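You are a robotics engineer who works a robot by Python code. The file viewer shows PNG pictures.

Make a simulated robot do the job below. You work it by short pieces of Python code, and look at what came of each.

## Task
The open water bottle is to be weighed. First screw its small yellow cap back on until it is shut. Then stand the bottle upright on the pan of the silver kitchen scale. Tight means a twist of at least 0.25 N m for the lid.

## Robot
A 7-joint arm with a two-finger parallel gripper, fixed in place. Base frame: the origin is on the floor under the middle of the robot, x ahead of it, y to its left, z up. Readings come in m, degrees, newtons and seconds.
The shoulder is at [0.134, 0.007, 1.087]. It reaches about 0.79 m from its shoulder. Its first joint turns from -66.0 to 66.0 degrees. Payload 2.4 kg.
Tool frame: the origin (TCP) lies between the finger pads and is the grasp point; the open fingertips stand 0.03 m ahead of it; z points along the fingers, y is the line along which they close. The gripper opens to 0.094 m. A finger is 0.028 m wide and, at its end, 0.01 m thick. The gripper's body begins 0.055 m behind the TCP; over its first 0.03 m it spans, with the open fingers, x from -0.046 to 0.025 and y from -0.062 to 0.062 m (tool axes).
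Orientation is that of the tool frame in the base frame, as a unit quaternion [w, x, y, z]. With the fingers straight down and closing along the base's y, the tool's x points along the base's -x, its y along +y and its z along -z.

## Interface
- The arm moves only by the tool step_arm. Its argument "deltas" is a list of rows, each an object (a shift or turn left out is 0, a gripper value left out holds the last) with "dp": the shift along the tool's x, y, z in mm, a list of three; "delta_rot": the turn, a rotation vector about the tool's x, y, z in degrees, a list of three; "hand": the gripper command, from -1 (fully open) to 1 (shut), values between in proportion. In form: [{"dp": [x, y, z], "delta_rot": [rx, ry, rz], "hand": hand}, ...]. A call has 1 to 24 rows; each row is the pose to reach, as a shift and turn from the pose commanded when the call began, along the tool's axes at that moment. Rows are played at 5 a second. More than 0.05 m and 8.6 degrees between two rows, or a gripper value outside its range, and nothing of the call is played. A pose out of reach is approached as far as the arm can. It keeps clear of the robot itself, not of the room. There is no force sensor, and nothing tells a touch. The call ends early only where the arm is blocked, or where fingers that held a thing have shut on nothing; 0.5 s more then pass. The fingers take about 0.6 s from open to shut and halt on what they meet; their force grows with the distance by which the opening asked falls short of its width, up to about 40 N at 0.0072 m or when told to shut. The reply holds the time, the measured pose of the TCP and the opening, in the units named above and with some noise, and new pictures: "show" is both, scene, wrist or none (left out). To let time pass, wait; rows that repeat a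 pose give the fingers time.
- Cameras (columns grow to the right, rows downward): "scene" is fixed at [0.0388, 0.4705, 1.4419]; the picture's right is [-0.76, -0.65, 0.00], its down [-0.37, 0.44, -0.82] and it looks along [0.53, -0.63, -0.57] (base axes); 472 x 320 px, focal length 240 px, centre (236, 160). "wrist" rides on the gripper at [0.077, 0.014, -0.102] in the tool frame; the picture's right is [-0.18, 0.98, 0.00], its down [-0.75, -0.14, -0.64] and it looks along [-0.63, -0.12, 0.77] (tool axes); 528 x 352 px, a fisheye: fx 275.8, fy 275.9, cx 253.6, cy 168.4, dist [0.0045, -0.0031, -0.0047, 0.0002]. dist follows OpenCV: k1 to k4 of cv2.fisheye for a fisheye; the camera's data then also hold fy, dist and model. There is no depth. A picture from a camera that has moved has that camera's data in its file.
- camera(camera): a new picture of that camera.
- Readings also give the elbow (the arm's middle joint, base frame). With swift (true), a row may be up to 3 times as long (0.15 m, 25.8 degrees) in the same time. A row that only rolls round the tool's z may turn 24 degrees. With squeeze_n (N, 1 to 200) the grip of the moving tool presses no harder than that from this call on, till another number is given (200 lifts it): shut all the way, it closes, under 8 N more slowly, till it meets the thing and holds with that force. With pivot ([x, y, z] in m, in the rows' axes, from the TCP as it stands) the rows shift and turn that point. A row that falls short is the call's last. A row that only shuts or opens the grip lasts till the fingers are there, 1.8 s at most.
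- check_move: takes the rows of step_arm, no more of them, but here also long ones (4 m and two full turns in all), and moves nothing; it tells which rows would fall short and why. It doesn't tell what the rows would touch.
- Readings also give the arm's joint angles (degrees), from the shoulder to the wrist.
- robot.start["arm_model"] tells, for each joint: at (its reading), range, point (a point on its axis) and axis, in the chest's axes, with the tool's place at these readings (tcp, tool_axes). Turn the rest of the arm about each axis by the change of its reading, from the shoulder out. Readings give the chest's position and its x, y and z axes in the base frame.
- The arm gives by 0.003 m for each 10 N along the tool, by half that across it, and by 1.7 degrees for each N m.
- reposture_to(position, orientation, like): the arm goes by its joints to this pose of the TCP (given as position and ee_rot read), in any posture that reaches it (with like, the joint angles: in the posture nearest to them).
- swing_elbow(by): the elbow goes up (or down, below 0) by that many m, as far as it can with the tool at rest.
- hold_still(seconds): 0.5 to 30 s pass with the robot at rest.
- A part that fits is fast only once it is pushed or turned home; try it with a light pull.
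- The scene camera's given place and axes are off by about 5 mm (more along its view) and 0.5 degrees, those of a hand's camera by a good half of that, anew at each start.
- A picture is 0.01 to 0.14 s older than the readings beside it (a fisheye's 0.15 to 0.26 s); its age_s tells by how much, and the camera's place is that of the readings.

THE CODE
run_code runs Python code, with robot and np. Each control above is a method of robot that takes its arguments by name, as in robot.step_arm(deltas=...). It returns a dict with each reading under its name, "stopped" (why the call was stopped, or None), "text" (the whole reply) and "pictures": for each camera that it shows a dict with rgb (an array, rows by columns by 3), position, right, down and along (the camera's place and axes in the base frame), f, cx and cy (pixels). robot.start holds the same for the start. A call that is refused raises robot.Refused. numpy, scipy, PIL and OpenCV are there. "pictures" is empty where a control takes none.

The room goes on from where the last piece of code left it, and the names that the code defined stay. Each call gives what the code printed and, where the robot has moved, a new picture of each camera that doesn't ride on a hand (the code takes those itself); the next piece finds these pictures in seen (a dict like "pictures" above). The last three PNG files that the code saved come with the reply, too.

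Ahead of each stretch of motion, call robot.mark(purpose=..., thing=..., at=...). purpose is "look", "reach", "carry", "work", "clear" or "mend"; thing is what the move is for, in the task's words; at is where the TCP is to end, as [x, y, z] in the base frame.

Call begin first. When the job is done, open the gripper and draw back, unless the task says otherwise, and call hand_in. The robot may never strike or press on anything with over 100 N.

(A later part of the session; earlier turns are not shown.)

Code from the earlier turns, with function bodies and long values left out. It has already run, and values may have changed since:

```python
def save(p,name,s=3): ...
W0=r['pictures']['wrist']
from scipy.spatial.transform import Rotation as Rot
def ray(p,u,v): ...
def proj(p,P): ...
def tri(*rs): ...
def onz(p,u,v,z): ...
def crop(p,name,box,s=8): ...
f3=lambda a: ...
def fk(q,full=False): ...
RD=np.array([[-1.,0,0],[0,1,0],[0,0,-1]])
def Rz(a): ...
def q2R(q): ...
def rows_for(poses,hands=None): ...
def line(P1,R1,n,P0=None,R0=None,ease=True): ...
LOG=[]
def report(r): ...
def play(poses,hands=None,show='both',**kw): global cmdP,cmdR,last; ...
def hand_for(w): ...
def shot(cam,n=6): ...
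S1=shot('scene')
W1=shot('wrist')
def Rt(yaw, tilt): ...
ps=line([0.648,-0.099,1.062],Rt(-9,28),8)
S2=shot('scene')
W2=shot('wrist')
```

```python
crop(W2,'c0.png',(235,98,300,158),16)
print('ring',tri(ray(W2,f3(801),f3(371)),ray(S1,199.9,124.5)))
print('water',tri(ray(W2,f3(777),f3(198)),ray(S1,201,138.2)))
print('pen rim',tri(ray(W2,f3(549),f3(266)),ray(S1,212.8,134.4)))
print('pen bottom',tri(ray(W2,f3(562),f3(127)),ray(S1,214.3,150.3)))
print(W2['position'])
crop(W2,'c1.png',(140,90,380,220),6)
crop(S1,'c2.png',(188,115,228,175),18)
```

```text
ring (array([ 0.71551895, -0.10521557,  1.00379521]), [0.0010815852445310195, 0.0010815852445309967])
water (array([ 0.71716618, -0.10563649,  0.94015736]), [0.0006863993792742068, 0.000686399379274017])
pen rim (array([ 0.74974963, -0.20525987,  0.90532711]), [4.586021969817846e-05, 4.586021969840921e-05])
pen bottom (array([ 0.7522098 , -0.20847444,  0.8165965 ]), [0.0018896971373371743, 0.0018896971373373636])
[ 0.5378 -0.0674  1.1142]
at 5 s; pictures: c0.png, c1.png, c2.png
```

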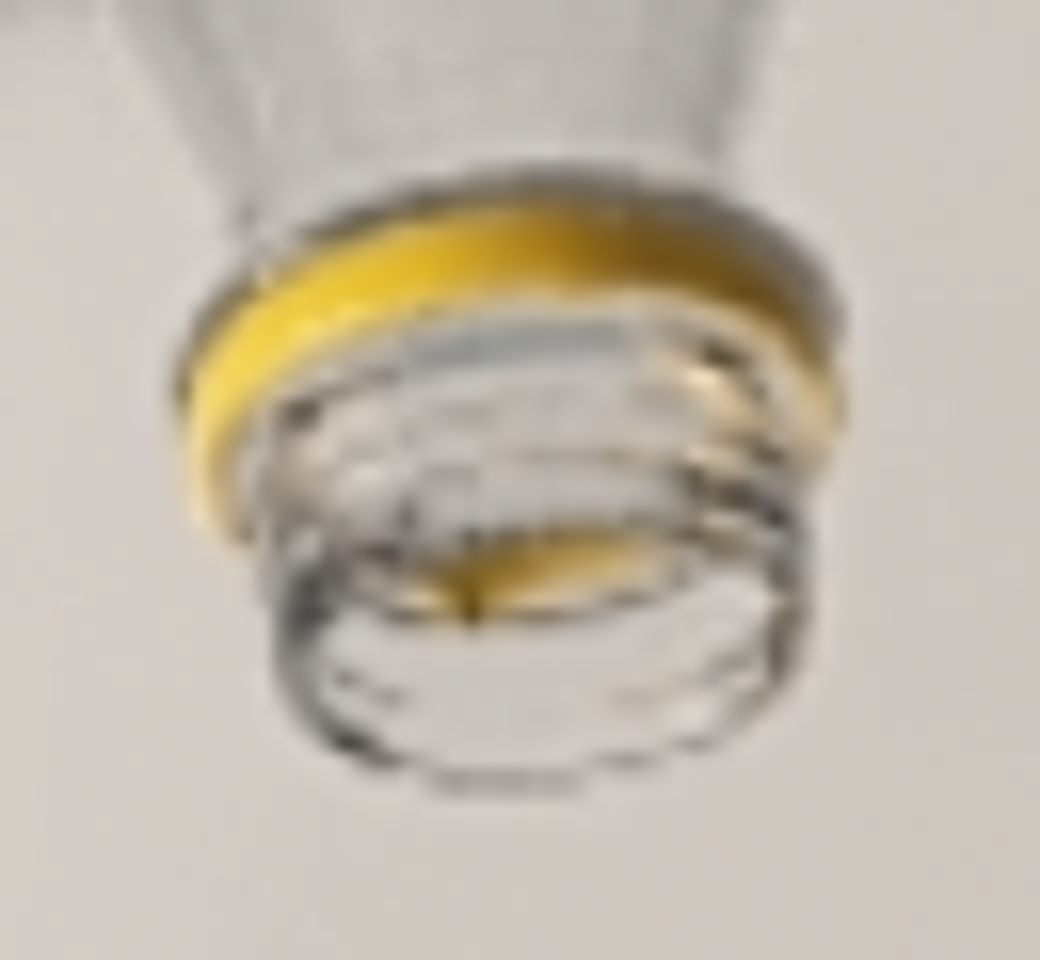

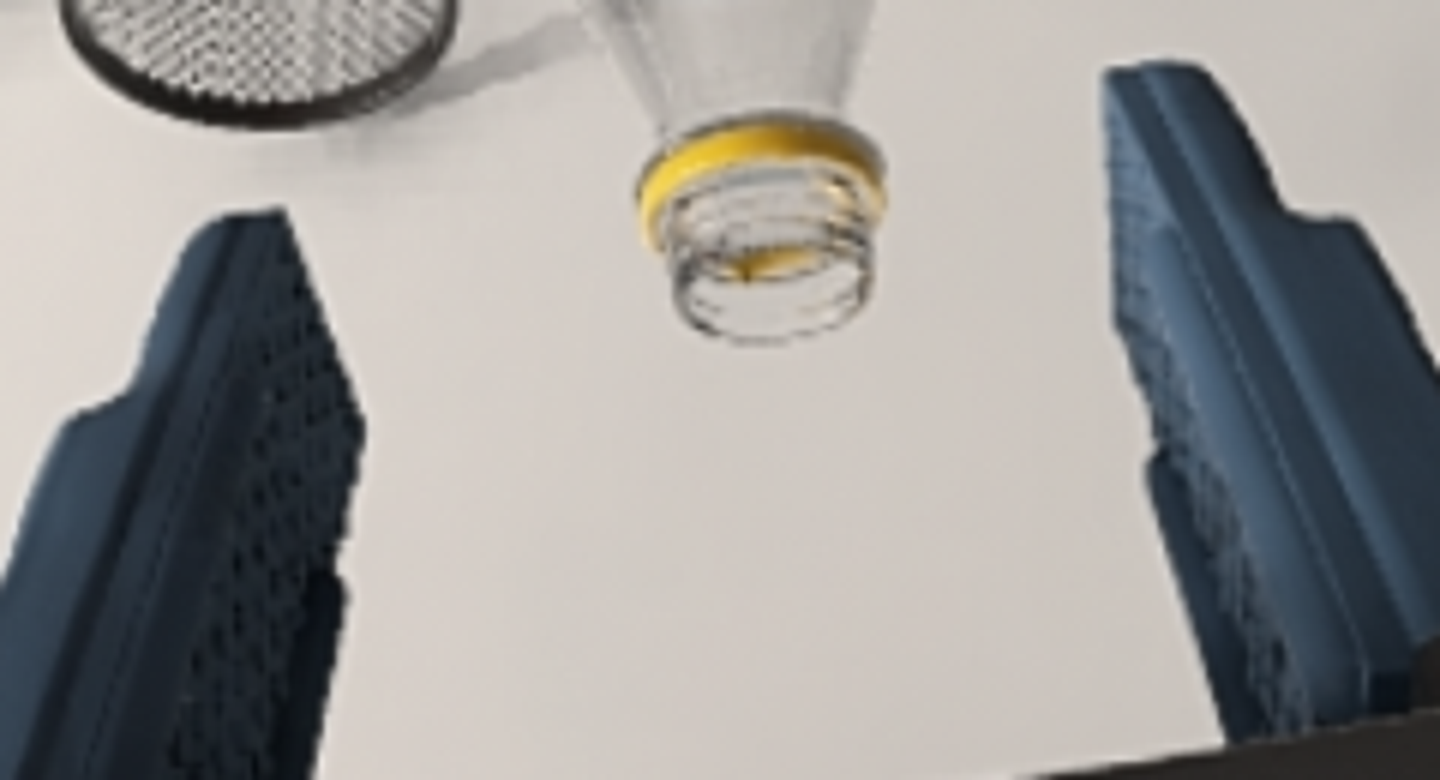

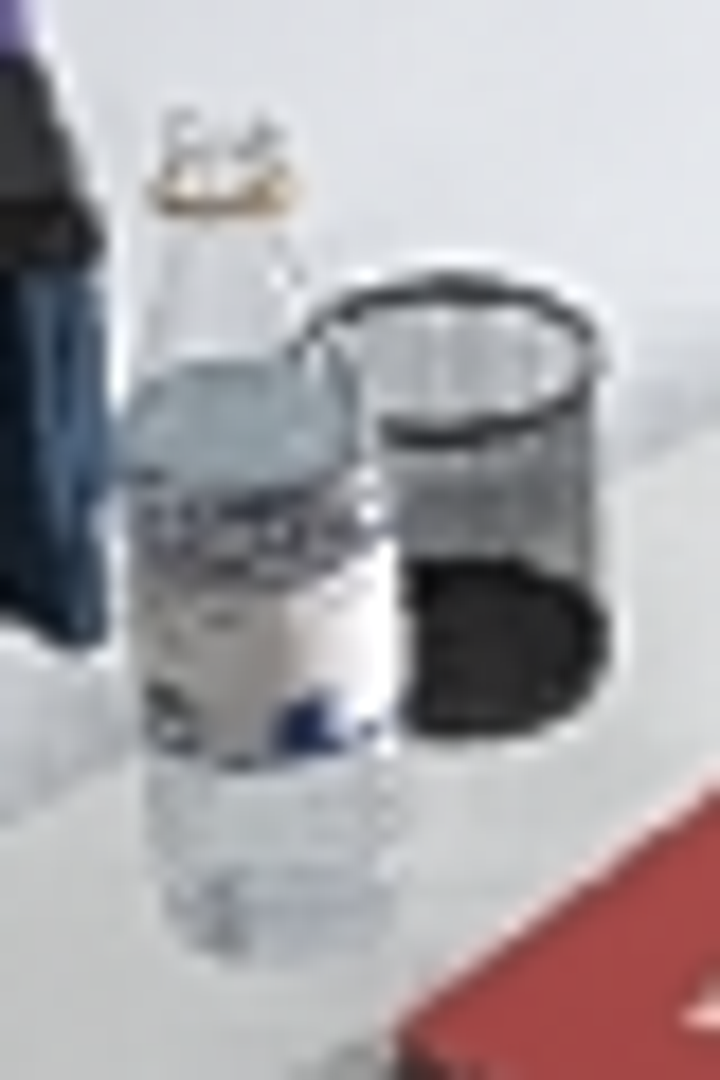

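```python
# nominal mount of wrist camera from logged replies
r=LOG[0];p=r['pictures']['wrist'];R=q2R(r['ee_rot']);P=np.array(r['position'])
print(R.T@(p['position']-P),R.T@p['right'],R.T@p['down'],R.T@p['along'])
for p,r in((W1,LOG[0]),(W2,LOG[1]),(W0,robot.start)):
    R=q2R(r['ee_rot']);P=np.array(r['position'])
    print((R.T@(p['position']-P)).round(4),(R.T@p['right']).round(4),(R.T@p['down']).round(4),(R.T@p['along']).round(4))
for i in range(4):
    p=robot.camera(camera='wrist')['pictures']['wrist'];print(p['position'],p['right'],p['along'])
R=q2R(LOG[1]['ee_rot']);P=np.array(LOG[1]['position'])
for y in(-.0375,.0375):
    for x in(.014,-.014): print(x,y,proj(W2,P+R@[x,y,.03]))
crop(W1,'c0.png',(140,90,380,220),6)
crop(W1,'c1.png',(0,0,180,170),7)
crop(S1,'c2.png',(200,140,310,200),12)
```

```text
[ 0.0768      0.01479917 -0.1004298 ] [-0.1831      0.98309863 -0.0016662 ] [-0.7551     -0.14168052 -0.64011792] [-0.6295     -0.11596377  0.76823346]
[ 0.0768  0.0148 -0.1004] [-0.1831  0.9831 -0.0017] [-0.7551 -0.1417 -0.6401] [-0.6295 -0.116   0.7682]
[ 0.076   0.0148 -0.1002] [-1.824e-01  9.833e-01  5.000e-04] [-0.7542 -0.1395 -0.6417] [-0.6308 -0.1175  0.767 ]
[ 0.0763  0.0145 -0.1003] [-0.1855  0.9826 -0.002 ] [-0.7542 -0.1437 -0.6408] [-0.63   -0.1175  0.7677]
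[ 0.5378 -0.0674  1.1142] [0.3126 0.946  0.0863] [ 0.8867 -0.258  -0.3838]
[ 0.5378 -0.0674  1.1142] [0.3126 0.946  0.0863] [ 0.8867 -0.258  -0.3838]
[ 0.5378 -0.0674  1.1142] [0.3126 0.946  0.0863] [ 0.8867 -0.258  -0.3838]
[ 0.5378 -0.0674  1.1142] [0.3126 0.946  0.0863] [ 0.8867 -0.258  -0.3838]
0.014 -0.0375 [[180.19598568 114.40022206]]
-0.014 -0.0375 [[195.28273841 154.47070879]]
0.014 0.0375 [[318.71420267  91.17812291]]
-0.014 0.0375 [[321.36595197 135.52757286]]
at 5 s; pictures: c0.png, c1.png, c2.png
```

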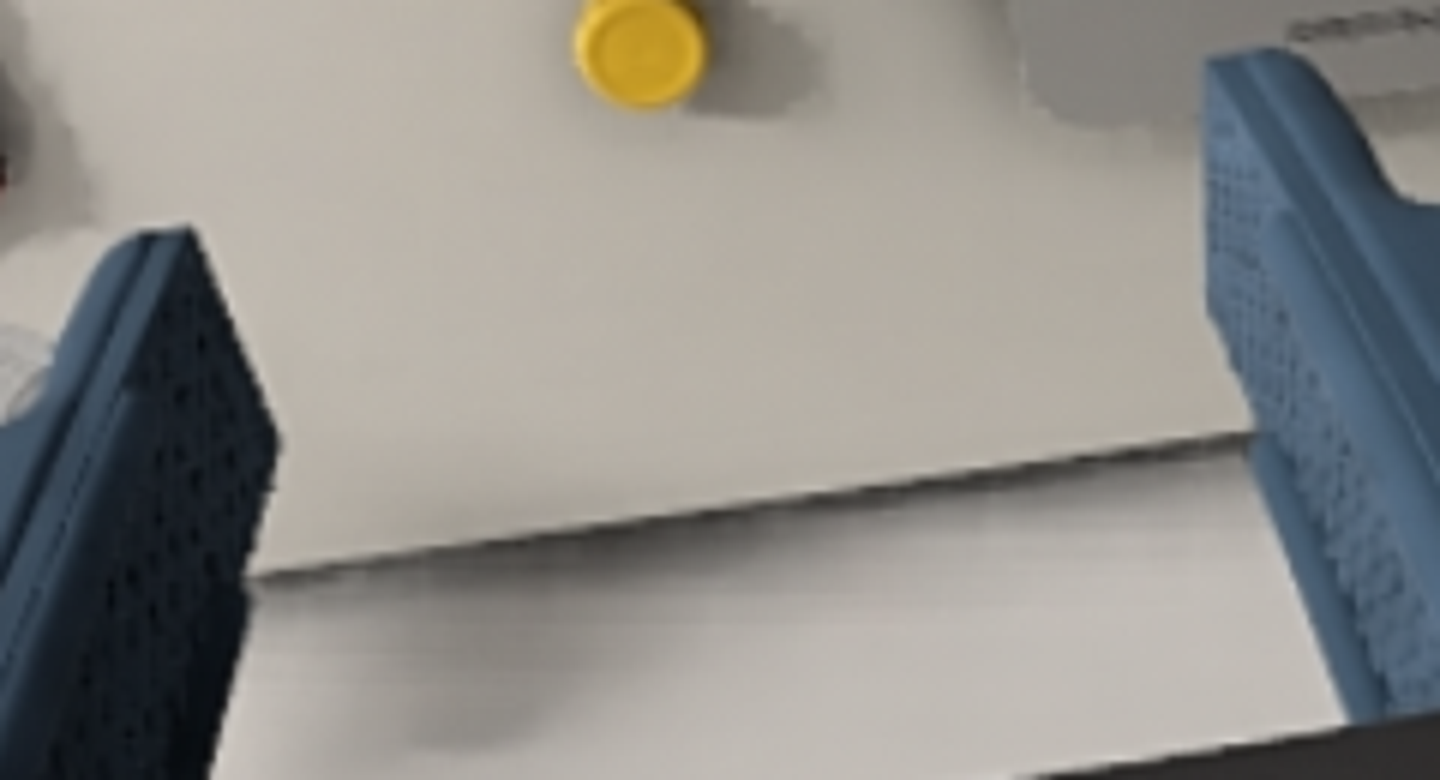

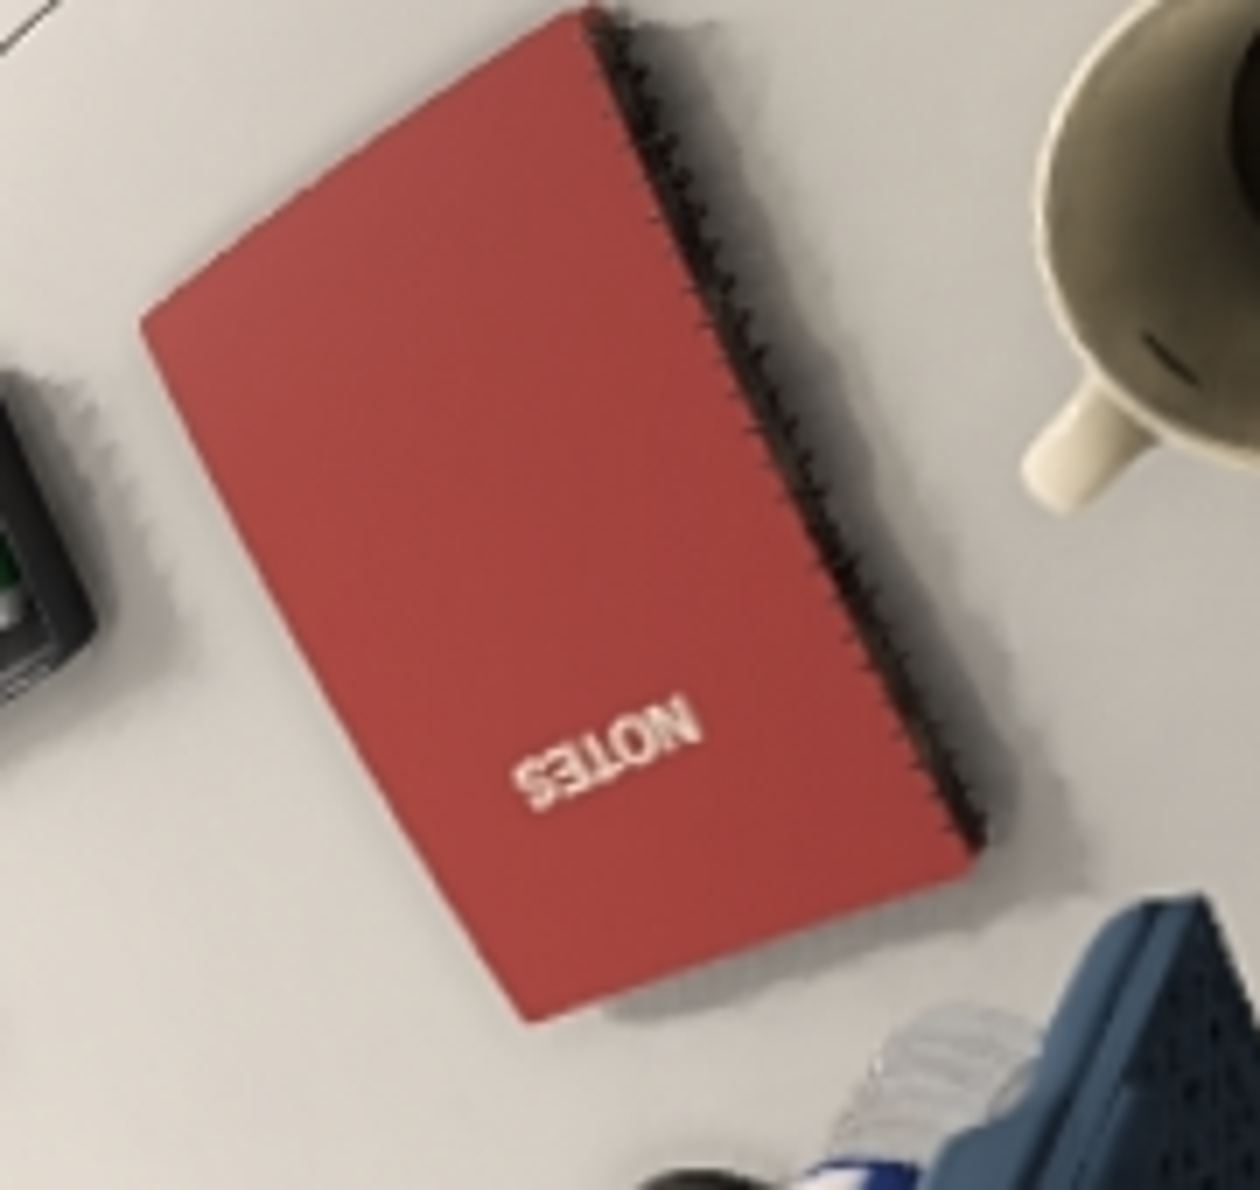

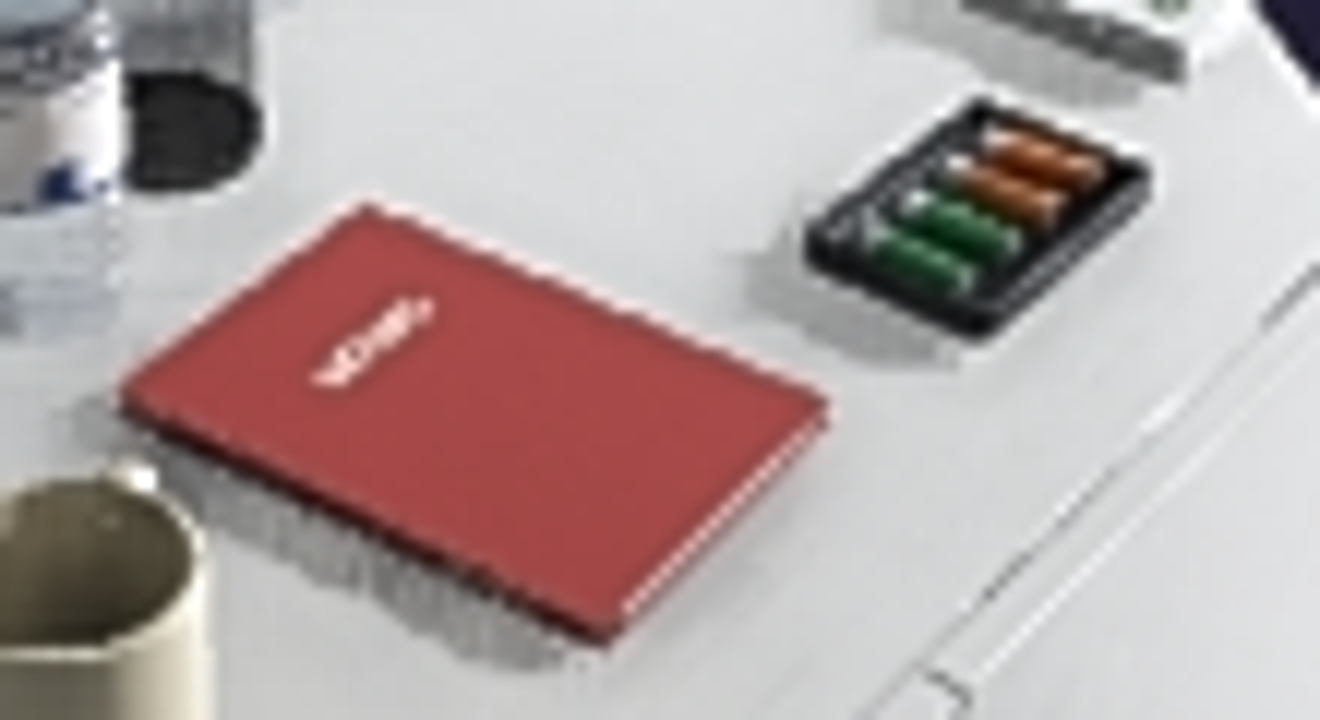

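```python
crop(W0,'c0.png',(0,100,160,290),7)
crop(W0,'c1.png',(230,50,390,220),7)
crop(S1,'c2.png',(55,185,205,320),9)
```

```text
at 5 s; pictures: c0.png, c1.png, c2.png
```

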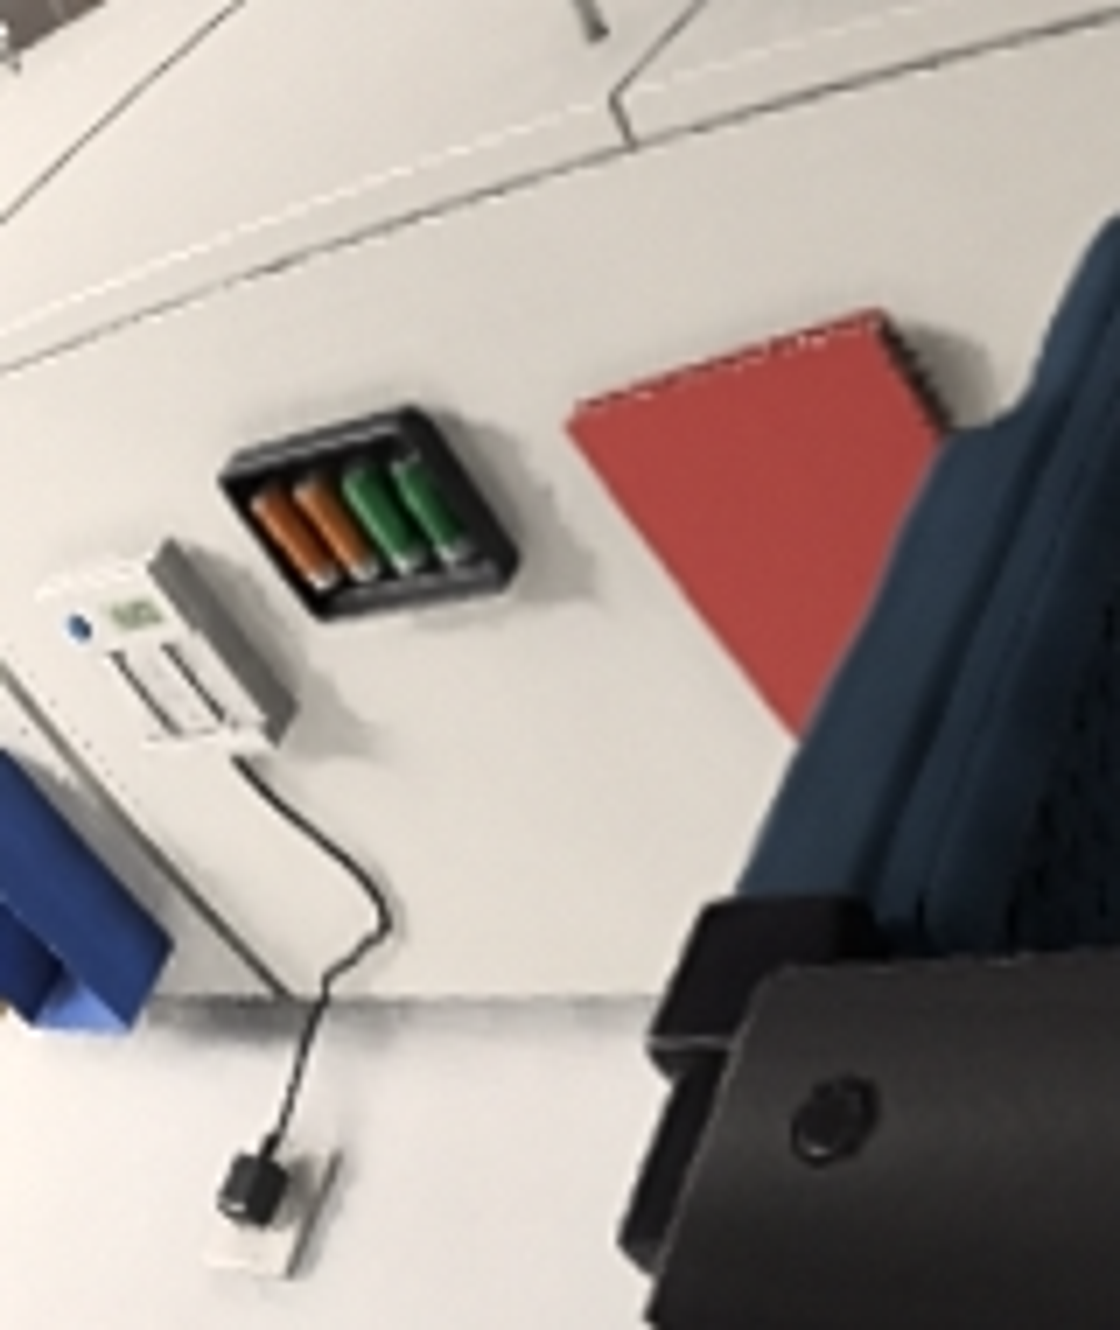

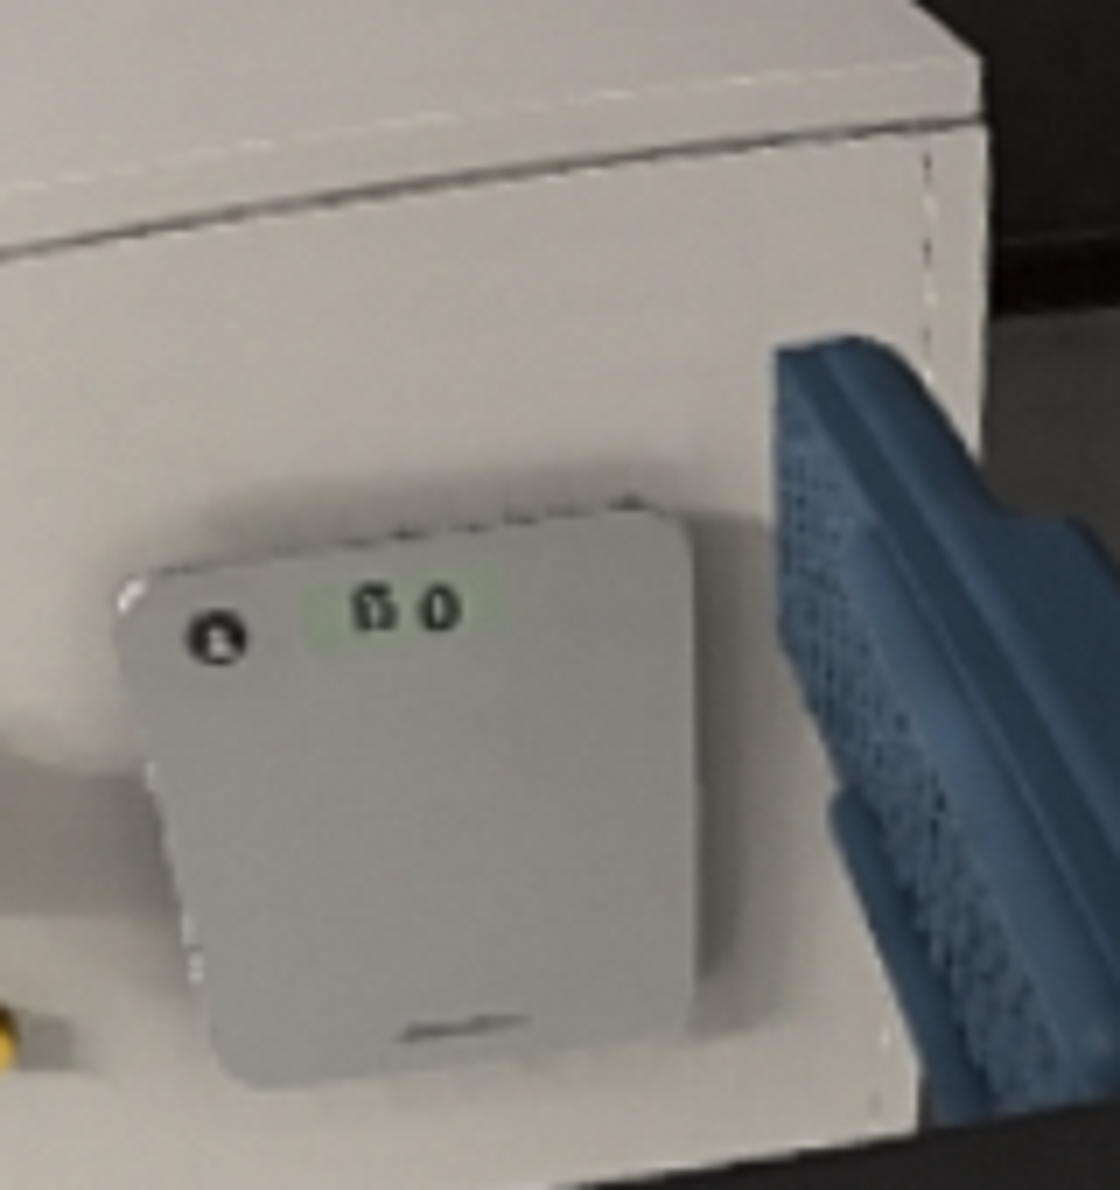

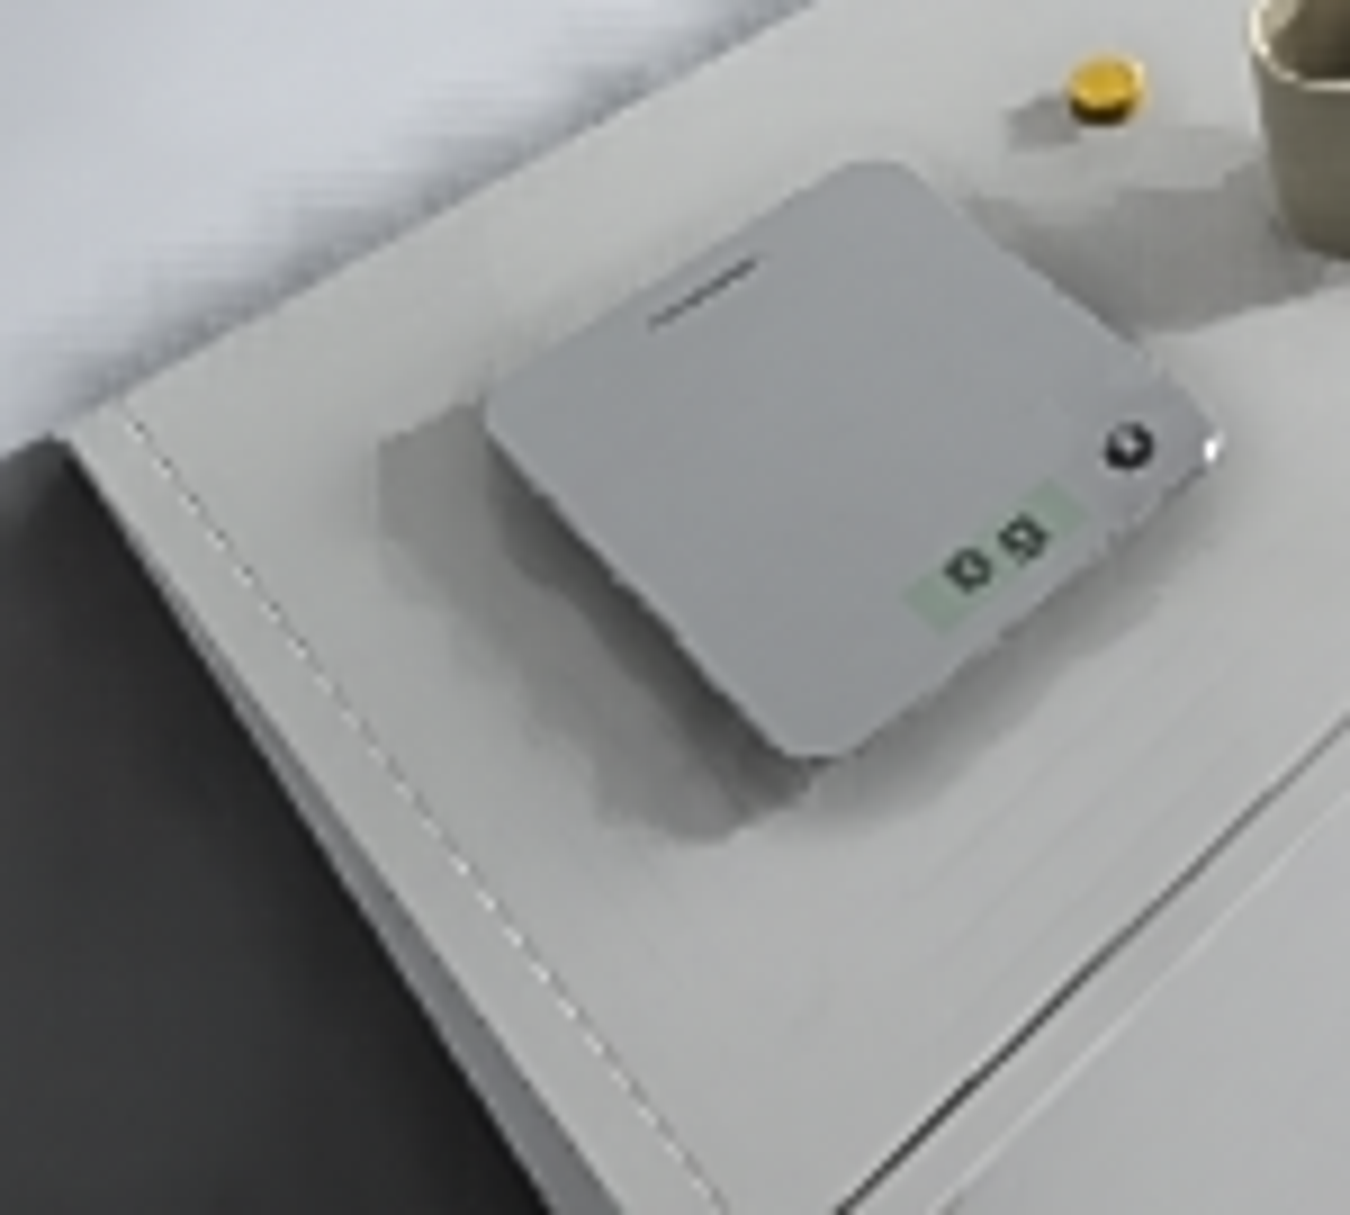

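```python
crop(S1,'c0.png',(145,105,215,175),14)
crop(S2,'c1.png',(250,80,320,150),14)
crop(W2,'c2.png',(0,0,310,230),5)
```

```text
at 5 s; pictures: c0.png, c1.png, c2.png
```

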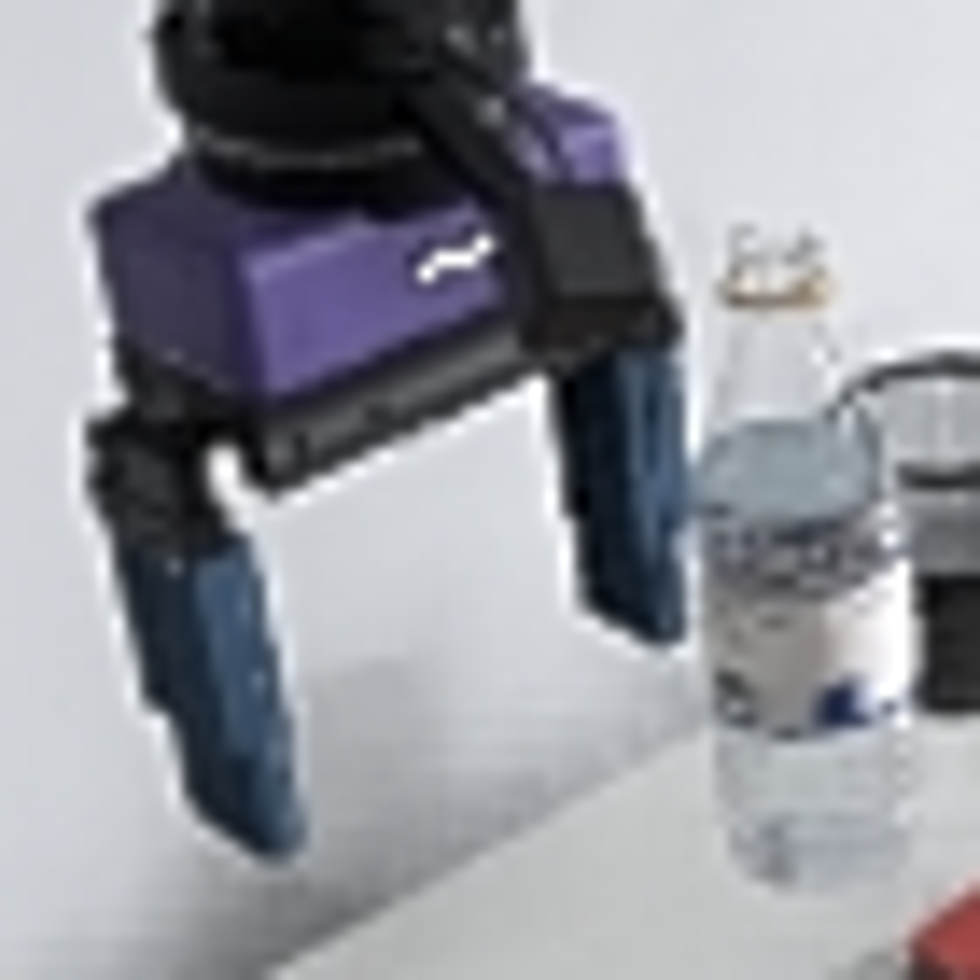

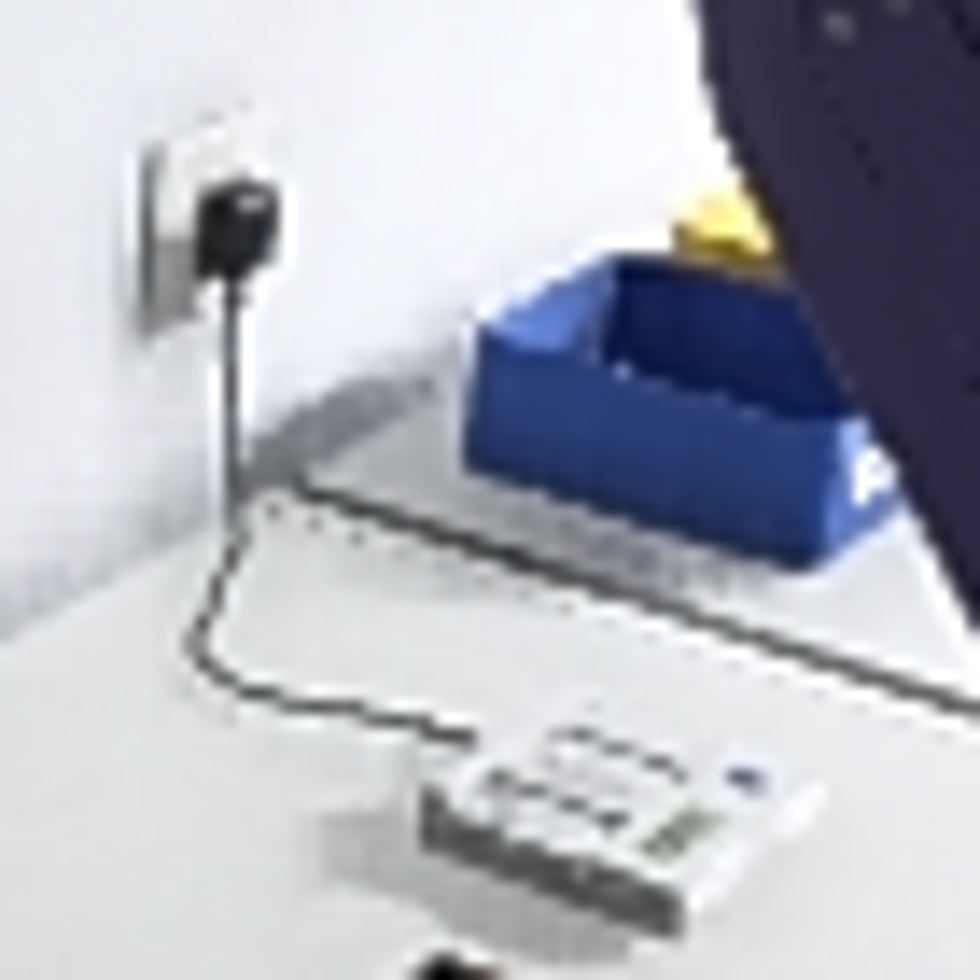

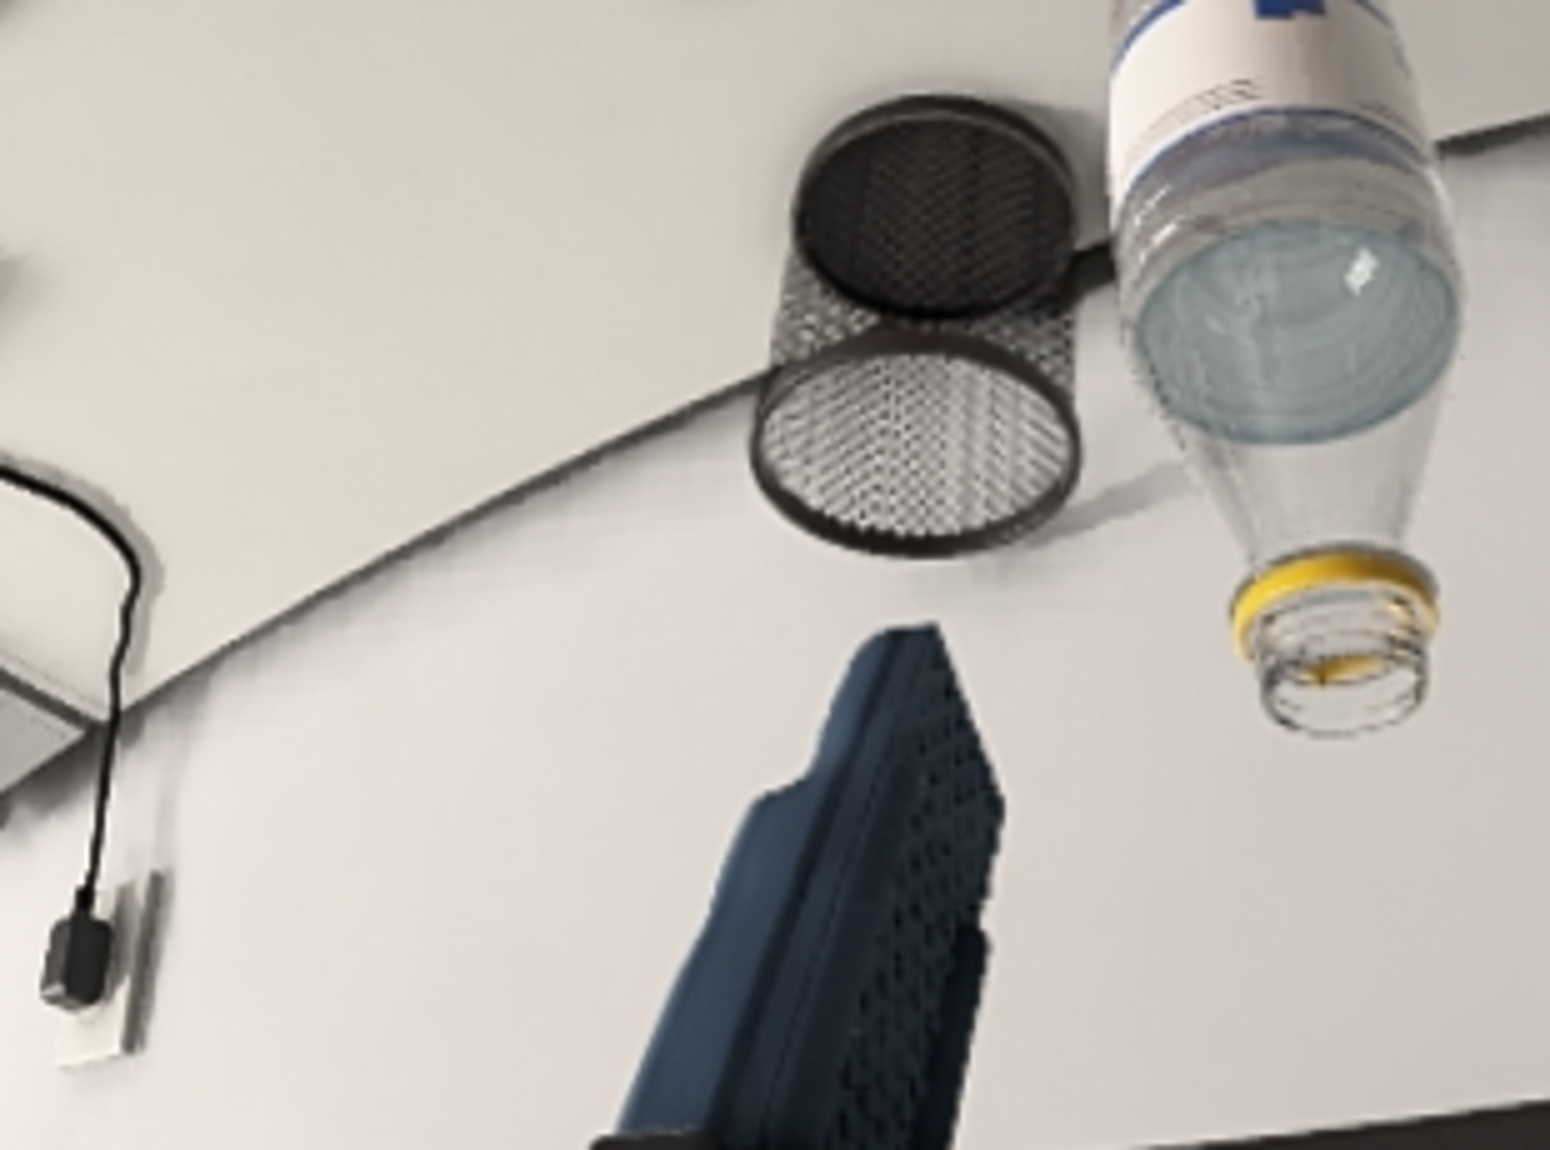

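```python
from scipy.optimize import least_squares
def cp(x,y,o,s): return ((x+0.5)/s+o[0]-0.5,(y+0.5)/s+o[1]-0.5)
V={'S':S1,'W0':W0,'W1':W1,'W2':W2}
OBS=[]
def ob(n,v,uv,s=0.5): OBS.append((n,v,np.array(uv,float),s))
ob('cap','W1',(246.7,98.4));ob('cap','W0',(225.1,198.6));ob('cap','S',cp(1104,82,(55,185),9))
ob('button','S',cp(1130,446,(55,185),9));ob('button','W0',cp(217,637,(230,50),7))
ob('zero','S',cp(967,570,(55,185),9));ob('zero','W0',cp(439,609,(230,50),7))
ob('logo','S',cp(703,293,(55,185),9));ob('logo','W0',cp(462,1028,(230,50),7));ob('logo','W1',cp(1103,282,(0,0),3))
ob('cab','S',cp(57,432,(55,185),9),.8);ob('cab','W1',cp(1335,441,(0,0),3),.8)
ob('b1','S',cp(606,630,(200,140),12),.7);ob('b1','W0',cp(875,326,(0,100),7),.8);ob('b1','W1',cp(580,3,(0,0),7),.8)
ob('b2','S',cp(832,402,(200,140),12),.7);ob('b2','W0',cp(564,428,(0,100),7));ob('b2','W1',cp(137,320,(0,0),7))
ob('b3','S',cp(366,200,(200,140),12),.7);ob('b3','W1',cp(528,1026,(0,0),7))
ob('b4','S',cp(114,392,(200,140),12),.7);ob('b4','W1',cp(972,872,(0,0),7),.8)
ob('notes','S',cp(372,342,(200,140),12));ob('notes','W1',cp(607,752,(0,0),7))
ob('seam','S',cp(932,672,(200,140),12),.7);ob('seam','W0',cp(632,147,(0,100),7))
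ob('plug','S',cp(238,228,(250,80),14),.8);ob('plug','W0',cp(254,1188,(0,100),7),.8);ob('plug','W2',cp(77,962,(0,0),5),.8)
ob('blue','S',cp(745,778,(250,80),14));ob('blue','W0',cp(78,627,(0,100),7))
ob('gap','S',cp(275,482,(250,80),14),1.2);ob('gap','W0',cp(288,997,(0,100),7),.8);ob('gap','W2',cp(97,724,(0,0),5),1.2)
ob('penrim','S',cp(450,360,(188,115),18));ob('penrim','W2',cp(915,450,(0,0),5),1.0)
ob('water','S',cp(242,428,(188,115),18),.7);ob('water','W2',cp(1297,338,(0,0),5),1.0)
ob('ring','S',cp(224,180,(188,115),18));ob('ring','W2',cp(517,425,(235,98),16),.8)
# fingertip corners in wrist picture: (opening, side, xsign, uv)
FT=[(.0749,-1,1,(187.2,124.2)),(.0749,-1,-1,(200.5,160.3)),(.0749,1,1,(323.2,101.2)),(.0749,1,-1,(325.3,143.7)),
    (.0941,-1,1,cp(190,226,(140,90),6)),(.0941,-1,-1,cp(281,438,(140,90),6)),(.0941,1,1,cp(1205,59,(140,90),6)),(.0941,1,-1,cp(1207,310,(140,90),6))]
# fingertip corners in scene: (reading, side, xsign, uv)
FS=[(robot.start,-1,-1,cp(716,622,(150,100),8)),(robot.start,-1,1,cp(802,667,(150,100),8)),(LOG[0],-1,-1,cp(580,605,(145,105),14)),(LOG[0],-1,1,cp(662,648,(145,105),14))]
MP=np.array([0.0764,0.0147,-0.1003]);MR=np.array([[-0.1837,0.983,-0.001],[-0.7545,-0.1416,-0.6409],[-0.6301,-0.117,0.7676]]).T
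U,_,Vt=np.linalg.svd(MR);MR=U@Vt
def adj(p,d):
    q=dict(p);R=np.stack([p['right'],p['down'],p['along']],1)
    q['position']=np.array(p['position'])+R@d[:3];R2=R@Rot.from_rotvec(d[3:6]).as_matrix()
    q['right'],q['down'],q['along']=R2.T;return q
WT=dict(W0);WT['position']=MP;WT['right'],WT['down'],WT['along']=MR.T
EXTRA=[lambda L:(L['water'][:2]-L['ring'][:2])/0.0007,lambda L:np.array([L['b1'][2]-L['b2'][2],L['b3'][2]-L['b2'][2],L['b4'][2]-L['b2'][2],L['notes'][2]-L['b2'][2],L['logo'][2]-L['zero'][2]])/0.0007,lambda L:np.array([L['cab'][2]-L['gap'][2],L['cab'][2]-L['seam'][2]])/0.002]
def BA(usef=True,verbose=True):
    global DW,DS,LM,FG
    names=sorted({o[0] for o in OBS});wv=[v for v in V if v!='S']
    X0=[tri(*[ray(V[o[1]],*o[2]) for o in OBS if o[0]==n])[0] for n in names]
    def unpack(x):
        return x[:6],x[6:12],x[12:15],{v:x[15+6*i:21+6*i] for i,v in enumerate(wv)},{n:x[15+6*len(wv)+3*i:18+6*len(wv)+3*i] for i,n in enumerate(names)}
    def res(x,det=False):
        dw,ds,fg,dv,L=unpack(x)
        C={v:(adj(V[v],ds) if v=='S' else adj(adj(V[v],dw),dv[v])) for v in V}
        r=[]
        for n,v,uv,s in OBS:
            e=proj(C[v],L[n])[0]-uv;r.append(e/s)
            if det and np.abs(e).max()>1: print('  res',n,v,e.round(1))
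        if usef:
            T=adj(WT,dw)
            for o,sd,xs,uv in FT:
                e=proj(T,[xs*fg[0],sd*(o/2+fg[2]),fg[1]])[0]-uv;r.append(e/0.8)
                if det: print('  ft',e.round(1),end='')
            for rd,sd,xs,uv in FS:
                e=proj(C['S'],np.array(rd['position'])+q2R(rd['ee_rot'])@[xs*fg[0],sd*(rd['opening']/2+fg[2]),fg[1]])[0]-uv;r.append(e/0.7)
                if det: print('  fs',e.round(1),end='')
        r+= [dw[:3]/0.003,dw[3:]/np.radians(.3),ds[:3]/[.005,.005,.008],ds[3:]/np.radians(.5),(fg-[.014,.03,0])/[.001,.002,.0005]]
        for v in wv: r+=[dv[v][:3]/0.0003,dv[v][3:]/np.radians(.08)]
        for f in EXTRA: r.append(f(L))
        return np.concatenate(r)
    x0=np.concatenate([np.zeros(12),[.014,.03,0],np.zeros(6*len(wv)),np.ravel(X0)])
    s=least_squares(res,x0,x_scale=0.003,loss='soft_l1',f_scale=1.5)
    DW,DS,FG,dv,LM=unpack(s.x)
    if verbose:
        res(s.x,True);sd=np.sqrt(np.diag(np.linalg.inv(s.jac.T@s.jac)));u=unpack(sd)
        print('\ncost',s.cost,'DW',(DW[:3]*1000).round(1),np.degrees(DW[3:]).round(2),'+-',(u[0][:3]*1000).round(1),'DS',(DS[:3]*1000).round(1),np.degrees(DS[3:]).round(2),'FG',FG.round(4))
        for n in names: print(n,LM[n].round(4),(u[4][n]*1000).round(1))
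BA(False);BA(True)
```

```text
res gap S [ 1.1 -0. ]

cost 7.345344235299149 DW [-1.1  0.  -5.3] [-0.08  0.16 -0.05] +- [2.9 2.7 3.6] DS [-0.3  3.2  2.5] [ 0.06  0.03 -0.35] FG [ 0.014  0.03  -0.   ]
b1 [ 0.4389 -0.0853  0.8132] [3.5 3.8 3.7]
b2 [ 0.4501 -0.2338  0.8133] [3.6 4.4 3.7]
b3 [ 0.6588 -0.2195  0.8133] [4.  4.6 3.8]
b4 [ 0.6475 -0.073   0.8133] [3.9 3.9 3.8]
blue [ 0.4633 -0.5457  0.8588] [27.3 70.7 38.6]
button [0.4778 0.2158 0.824 ] [5.9 3.7 8.1]
cab [0.7901 0.452  0.8023] [5.4 4.6 5.9]
cap [0.6428 0.0995 0.8105] [3.8 3.5 5. ]
gap [ 0.7958 -0.7637  0.8025] [ 8.2 13.6  6.1]
logo [0.6568 0.2721 0.819 ] [3.8 3.5 4.6]
notes [ 0.5952 -0.1517  0.8133] [3.7 4.1 3.8]
penrim [ 0.7632 -0.2158  0.892 ] [10.4  7.1  8.8]
plug [ 0.7798 -0.6803  0.9491] [ 8.6 17.7  7. ]
ring [ 0.7188 -0.1061  1.0002] [6.1 3.4 4. ]
seam [ 0.3589 -0.1497  0.8021] [4.1 6.1 6.2]
water [ 0.7189 -0.1062  0.937 ] [6.1 3.5 5.1]
zero [0.4829 0.2802 0.8191] [3.7 3.4 4.7]
  res gap S [1. 0.]
  ft [-0.2 -0.5]  ft [0.3 0.7]  ft [0.  0.6]  ft [-0.3 -0.9]  ft [ 0.1 -0.4]  ft [-0.1  0.7]  ft [0.1 0.3]  ft [ 0.  -0.6]  fs [-0.3 -0.2]  fs [0.3 0.3]  fs [0.3 0.2]  fs [0.1 0.1]
cost 11.6807172860826 DW [-3.1 -3.  -4.2] [-0.02  0.1  -0.13] +- [0.6 1.3 1.9] DS [1.4 6.1 3.9] [ 0.09  0.12 -0.46] FG [0.0135 0.0285 0.0001]
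b1 [ 0.4365 -0.0877  0.8105] [1.8 2.1 3.1]
b2 [ 0.4479 -0.2365  0.8106] [1.8 2.9 3. ]
b3 [ 0.6566 -0.2218  0.8106] [2.5 3.2 3.1]
b4 [ 0.6451 -0.0751  0.8106] [2.5 2.3 3.1]
blue [ 0.4634 -0.554   0.8535] [27.4 71.4 38.8]
button [0.4758 0.2135 0.8201] [4.8 1.8 7.4]
cab [0.7874 0.4498 0.7985] [4.1 2.9 4.7]
cap [0.6405 0.0972 0.807 ] [2.4 1.4 4.2]
gap [ 0.7954 -0.7687  0.7987] [ 6.4 12.   5. ]
logo [0.6544 0.27   0.8154] [2.2 1.4 3.6]
notes [ 0.5929 -0.154   0.8106] [2.  2.6 3.1]
penrim [ 0.7601 -0.2166  0.8902] [8.6 5.9 8. ]
plug [ 0.7805 -0.6866  0.945 ] [ 8.3 16.8  6.2]
ring [ 0.7165 -0.1077  0.9974] [4.3 1.3 3.1]
seam [ 0.3571 -0.1531  0.7983] [2.5 4.8 5.1]
water [ 0.7165 -0.1078  0.9346] [4.3 1.3 4.3]
zero [0.4805 0.2779 0.8154] [2.2 1.4 3.6]
at 5 s; pictures: none, as the robot has not moved
```

```python
Rg=Rt(-9,28)
Pg=np.array([0.7165,-0.1077,1.004])-0.017*Rg[:,2]
ps=line(Pg,Rg,6)
print(Pg,robot.check_move(deltas=rows_for(ps))['text'])
robot.mark(purpose='reach',thing='open water bottle',at=[float(x) for x in Pg])
r=play(ps,hands=[hand_for(0.06)]*6,show='none')
S3=shot('scene');W3=shot('wrist');save(W3,'w1.png');crop(W3,'c0.png',(215,110,305,190),12)
R3=r
```

```text
[ 0.70861724 -0.10645149  1.01901011] every row is in reach
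t 6.1 stopped None pos [ 0.7072 -0.1069  1.0181] err mm [-1.4 -0.4 -0.9] rot err(base) [0.13 0.25 0.04] open 0.0599 q [26.9, -23.2, 51.1, 63.7, -3.9, 37.6, 7.8]
at 6 s; pictures: scene, w1.png, c0.png
```

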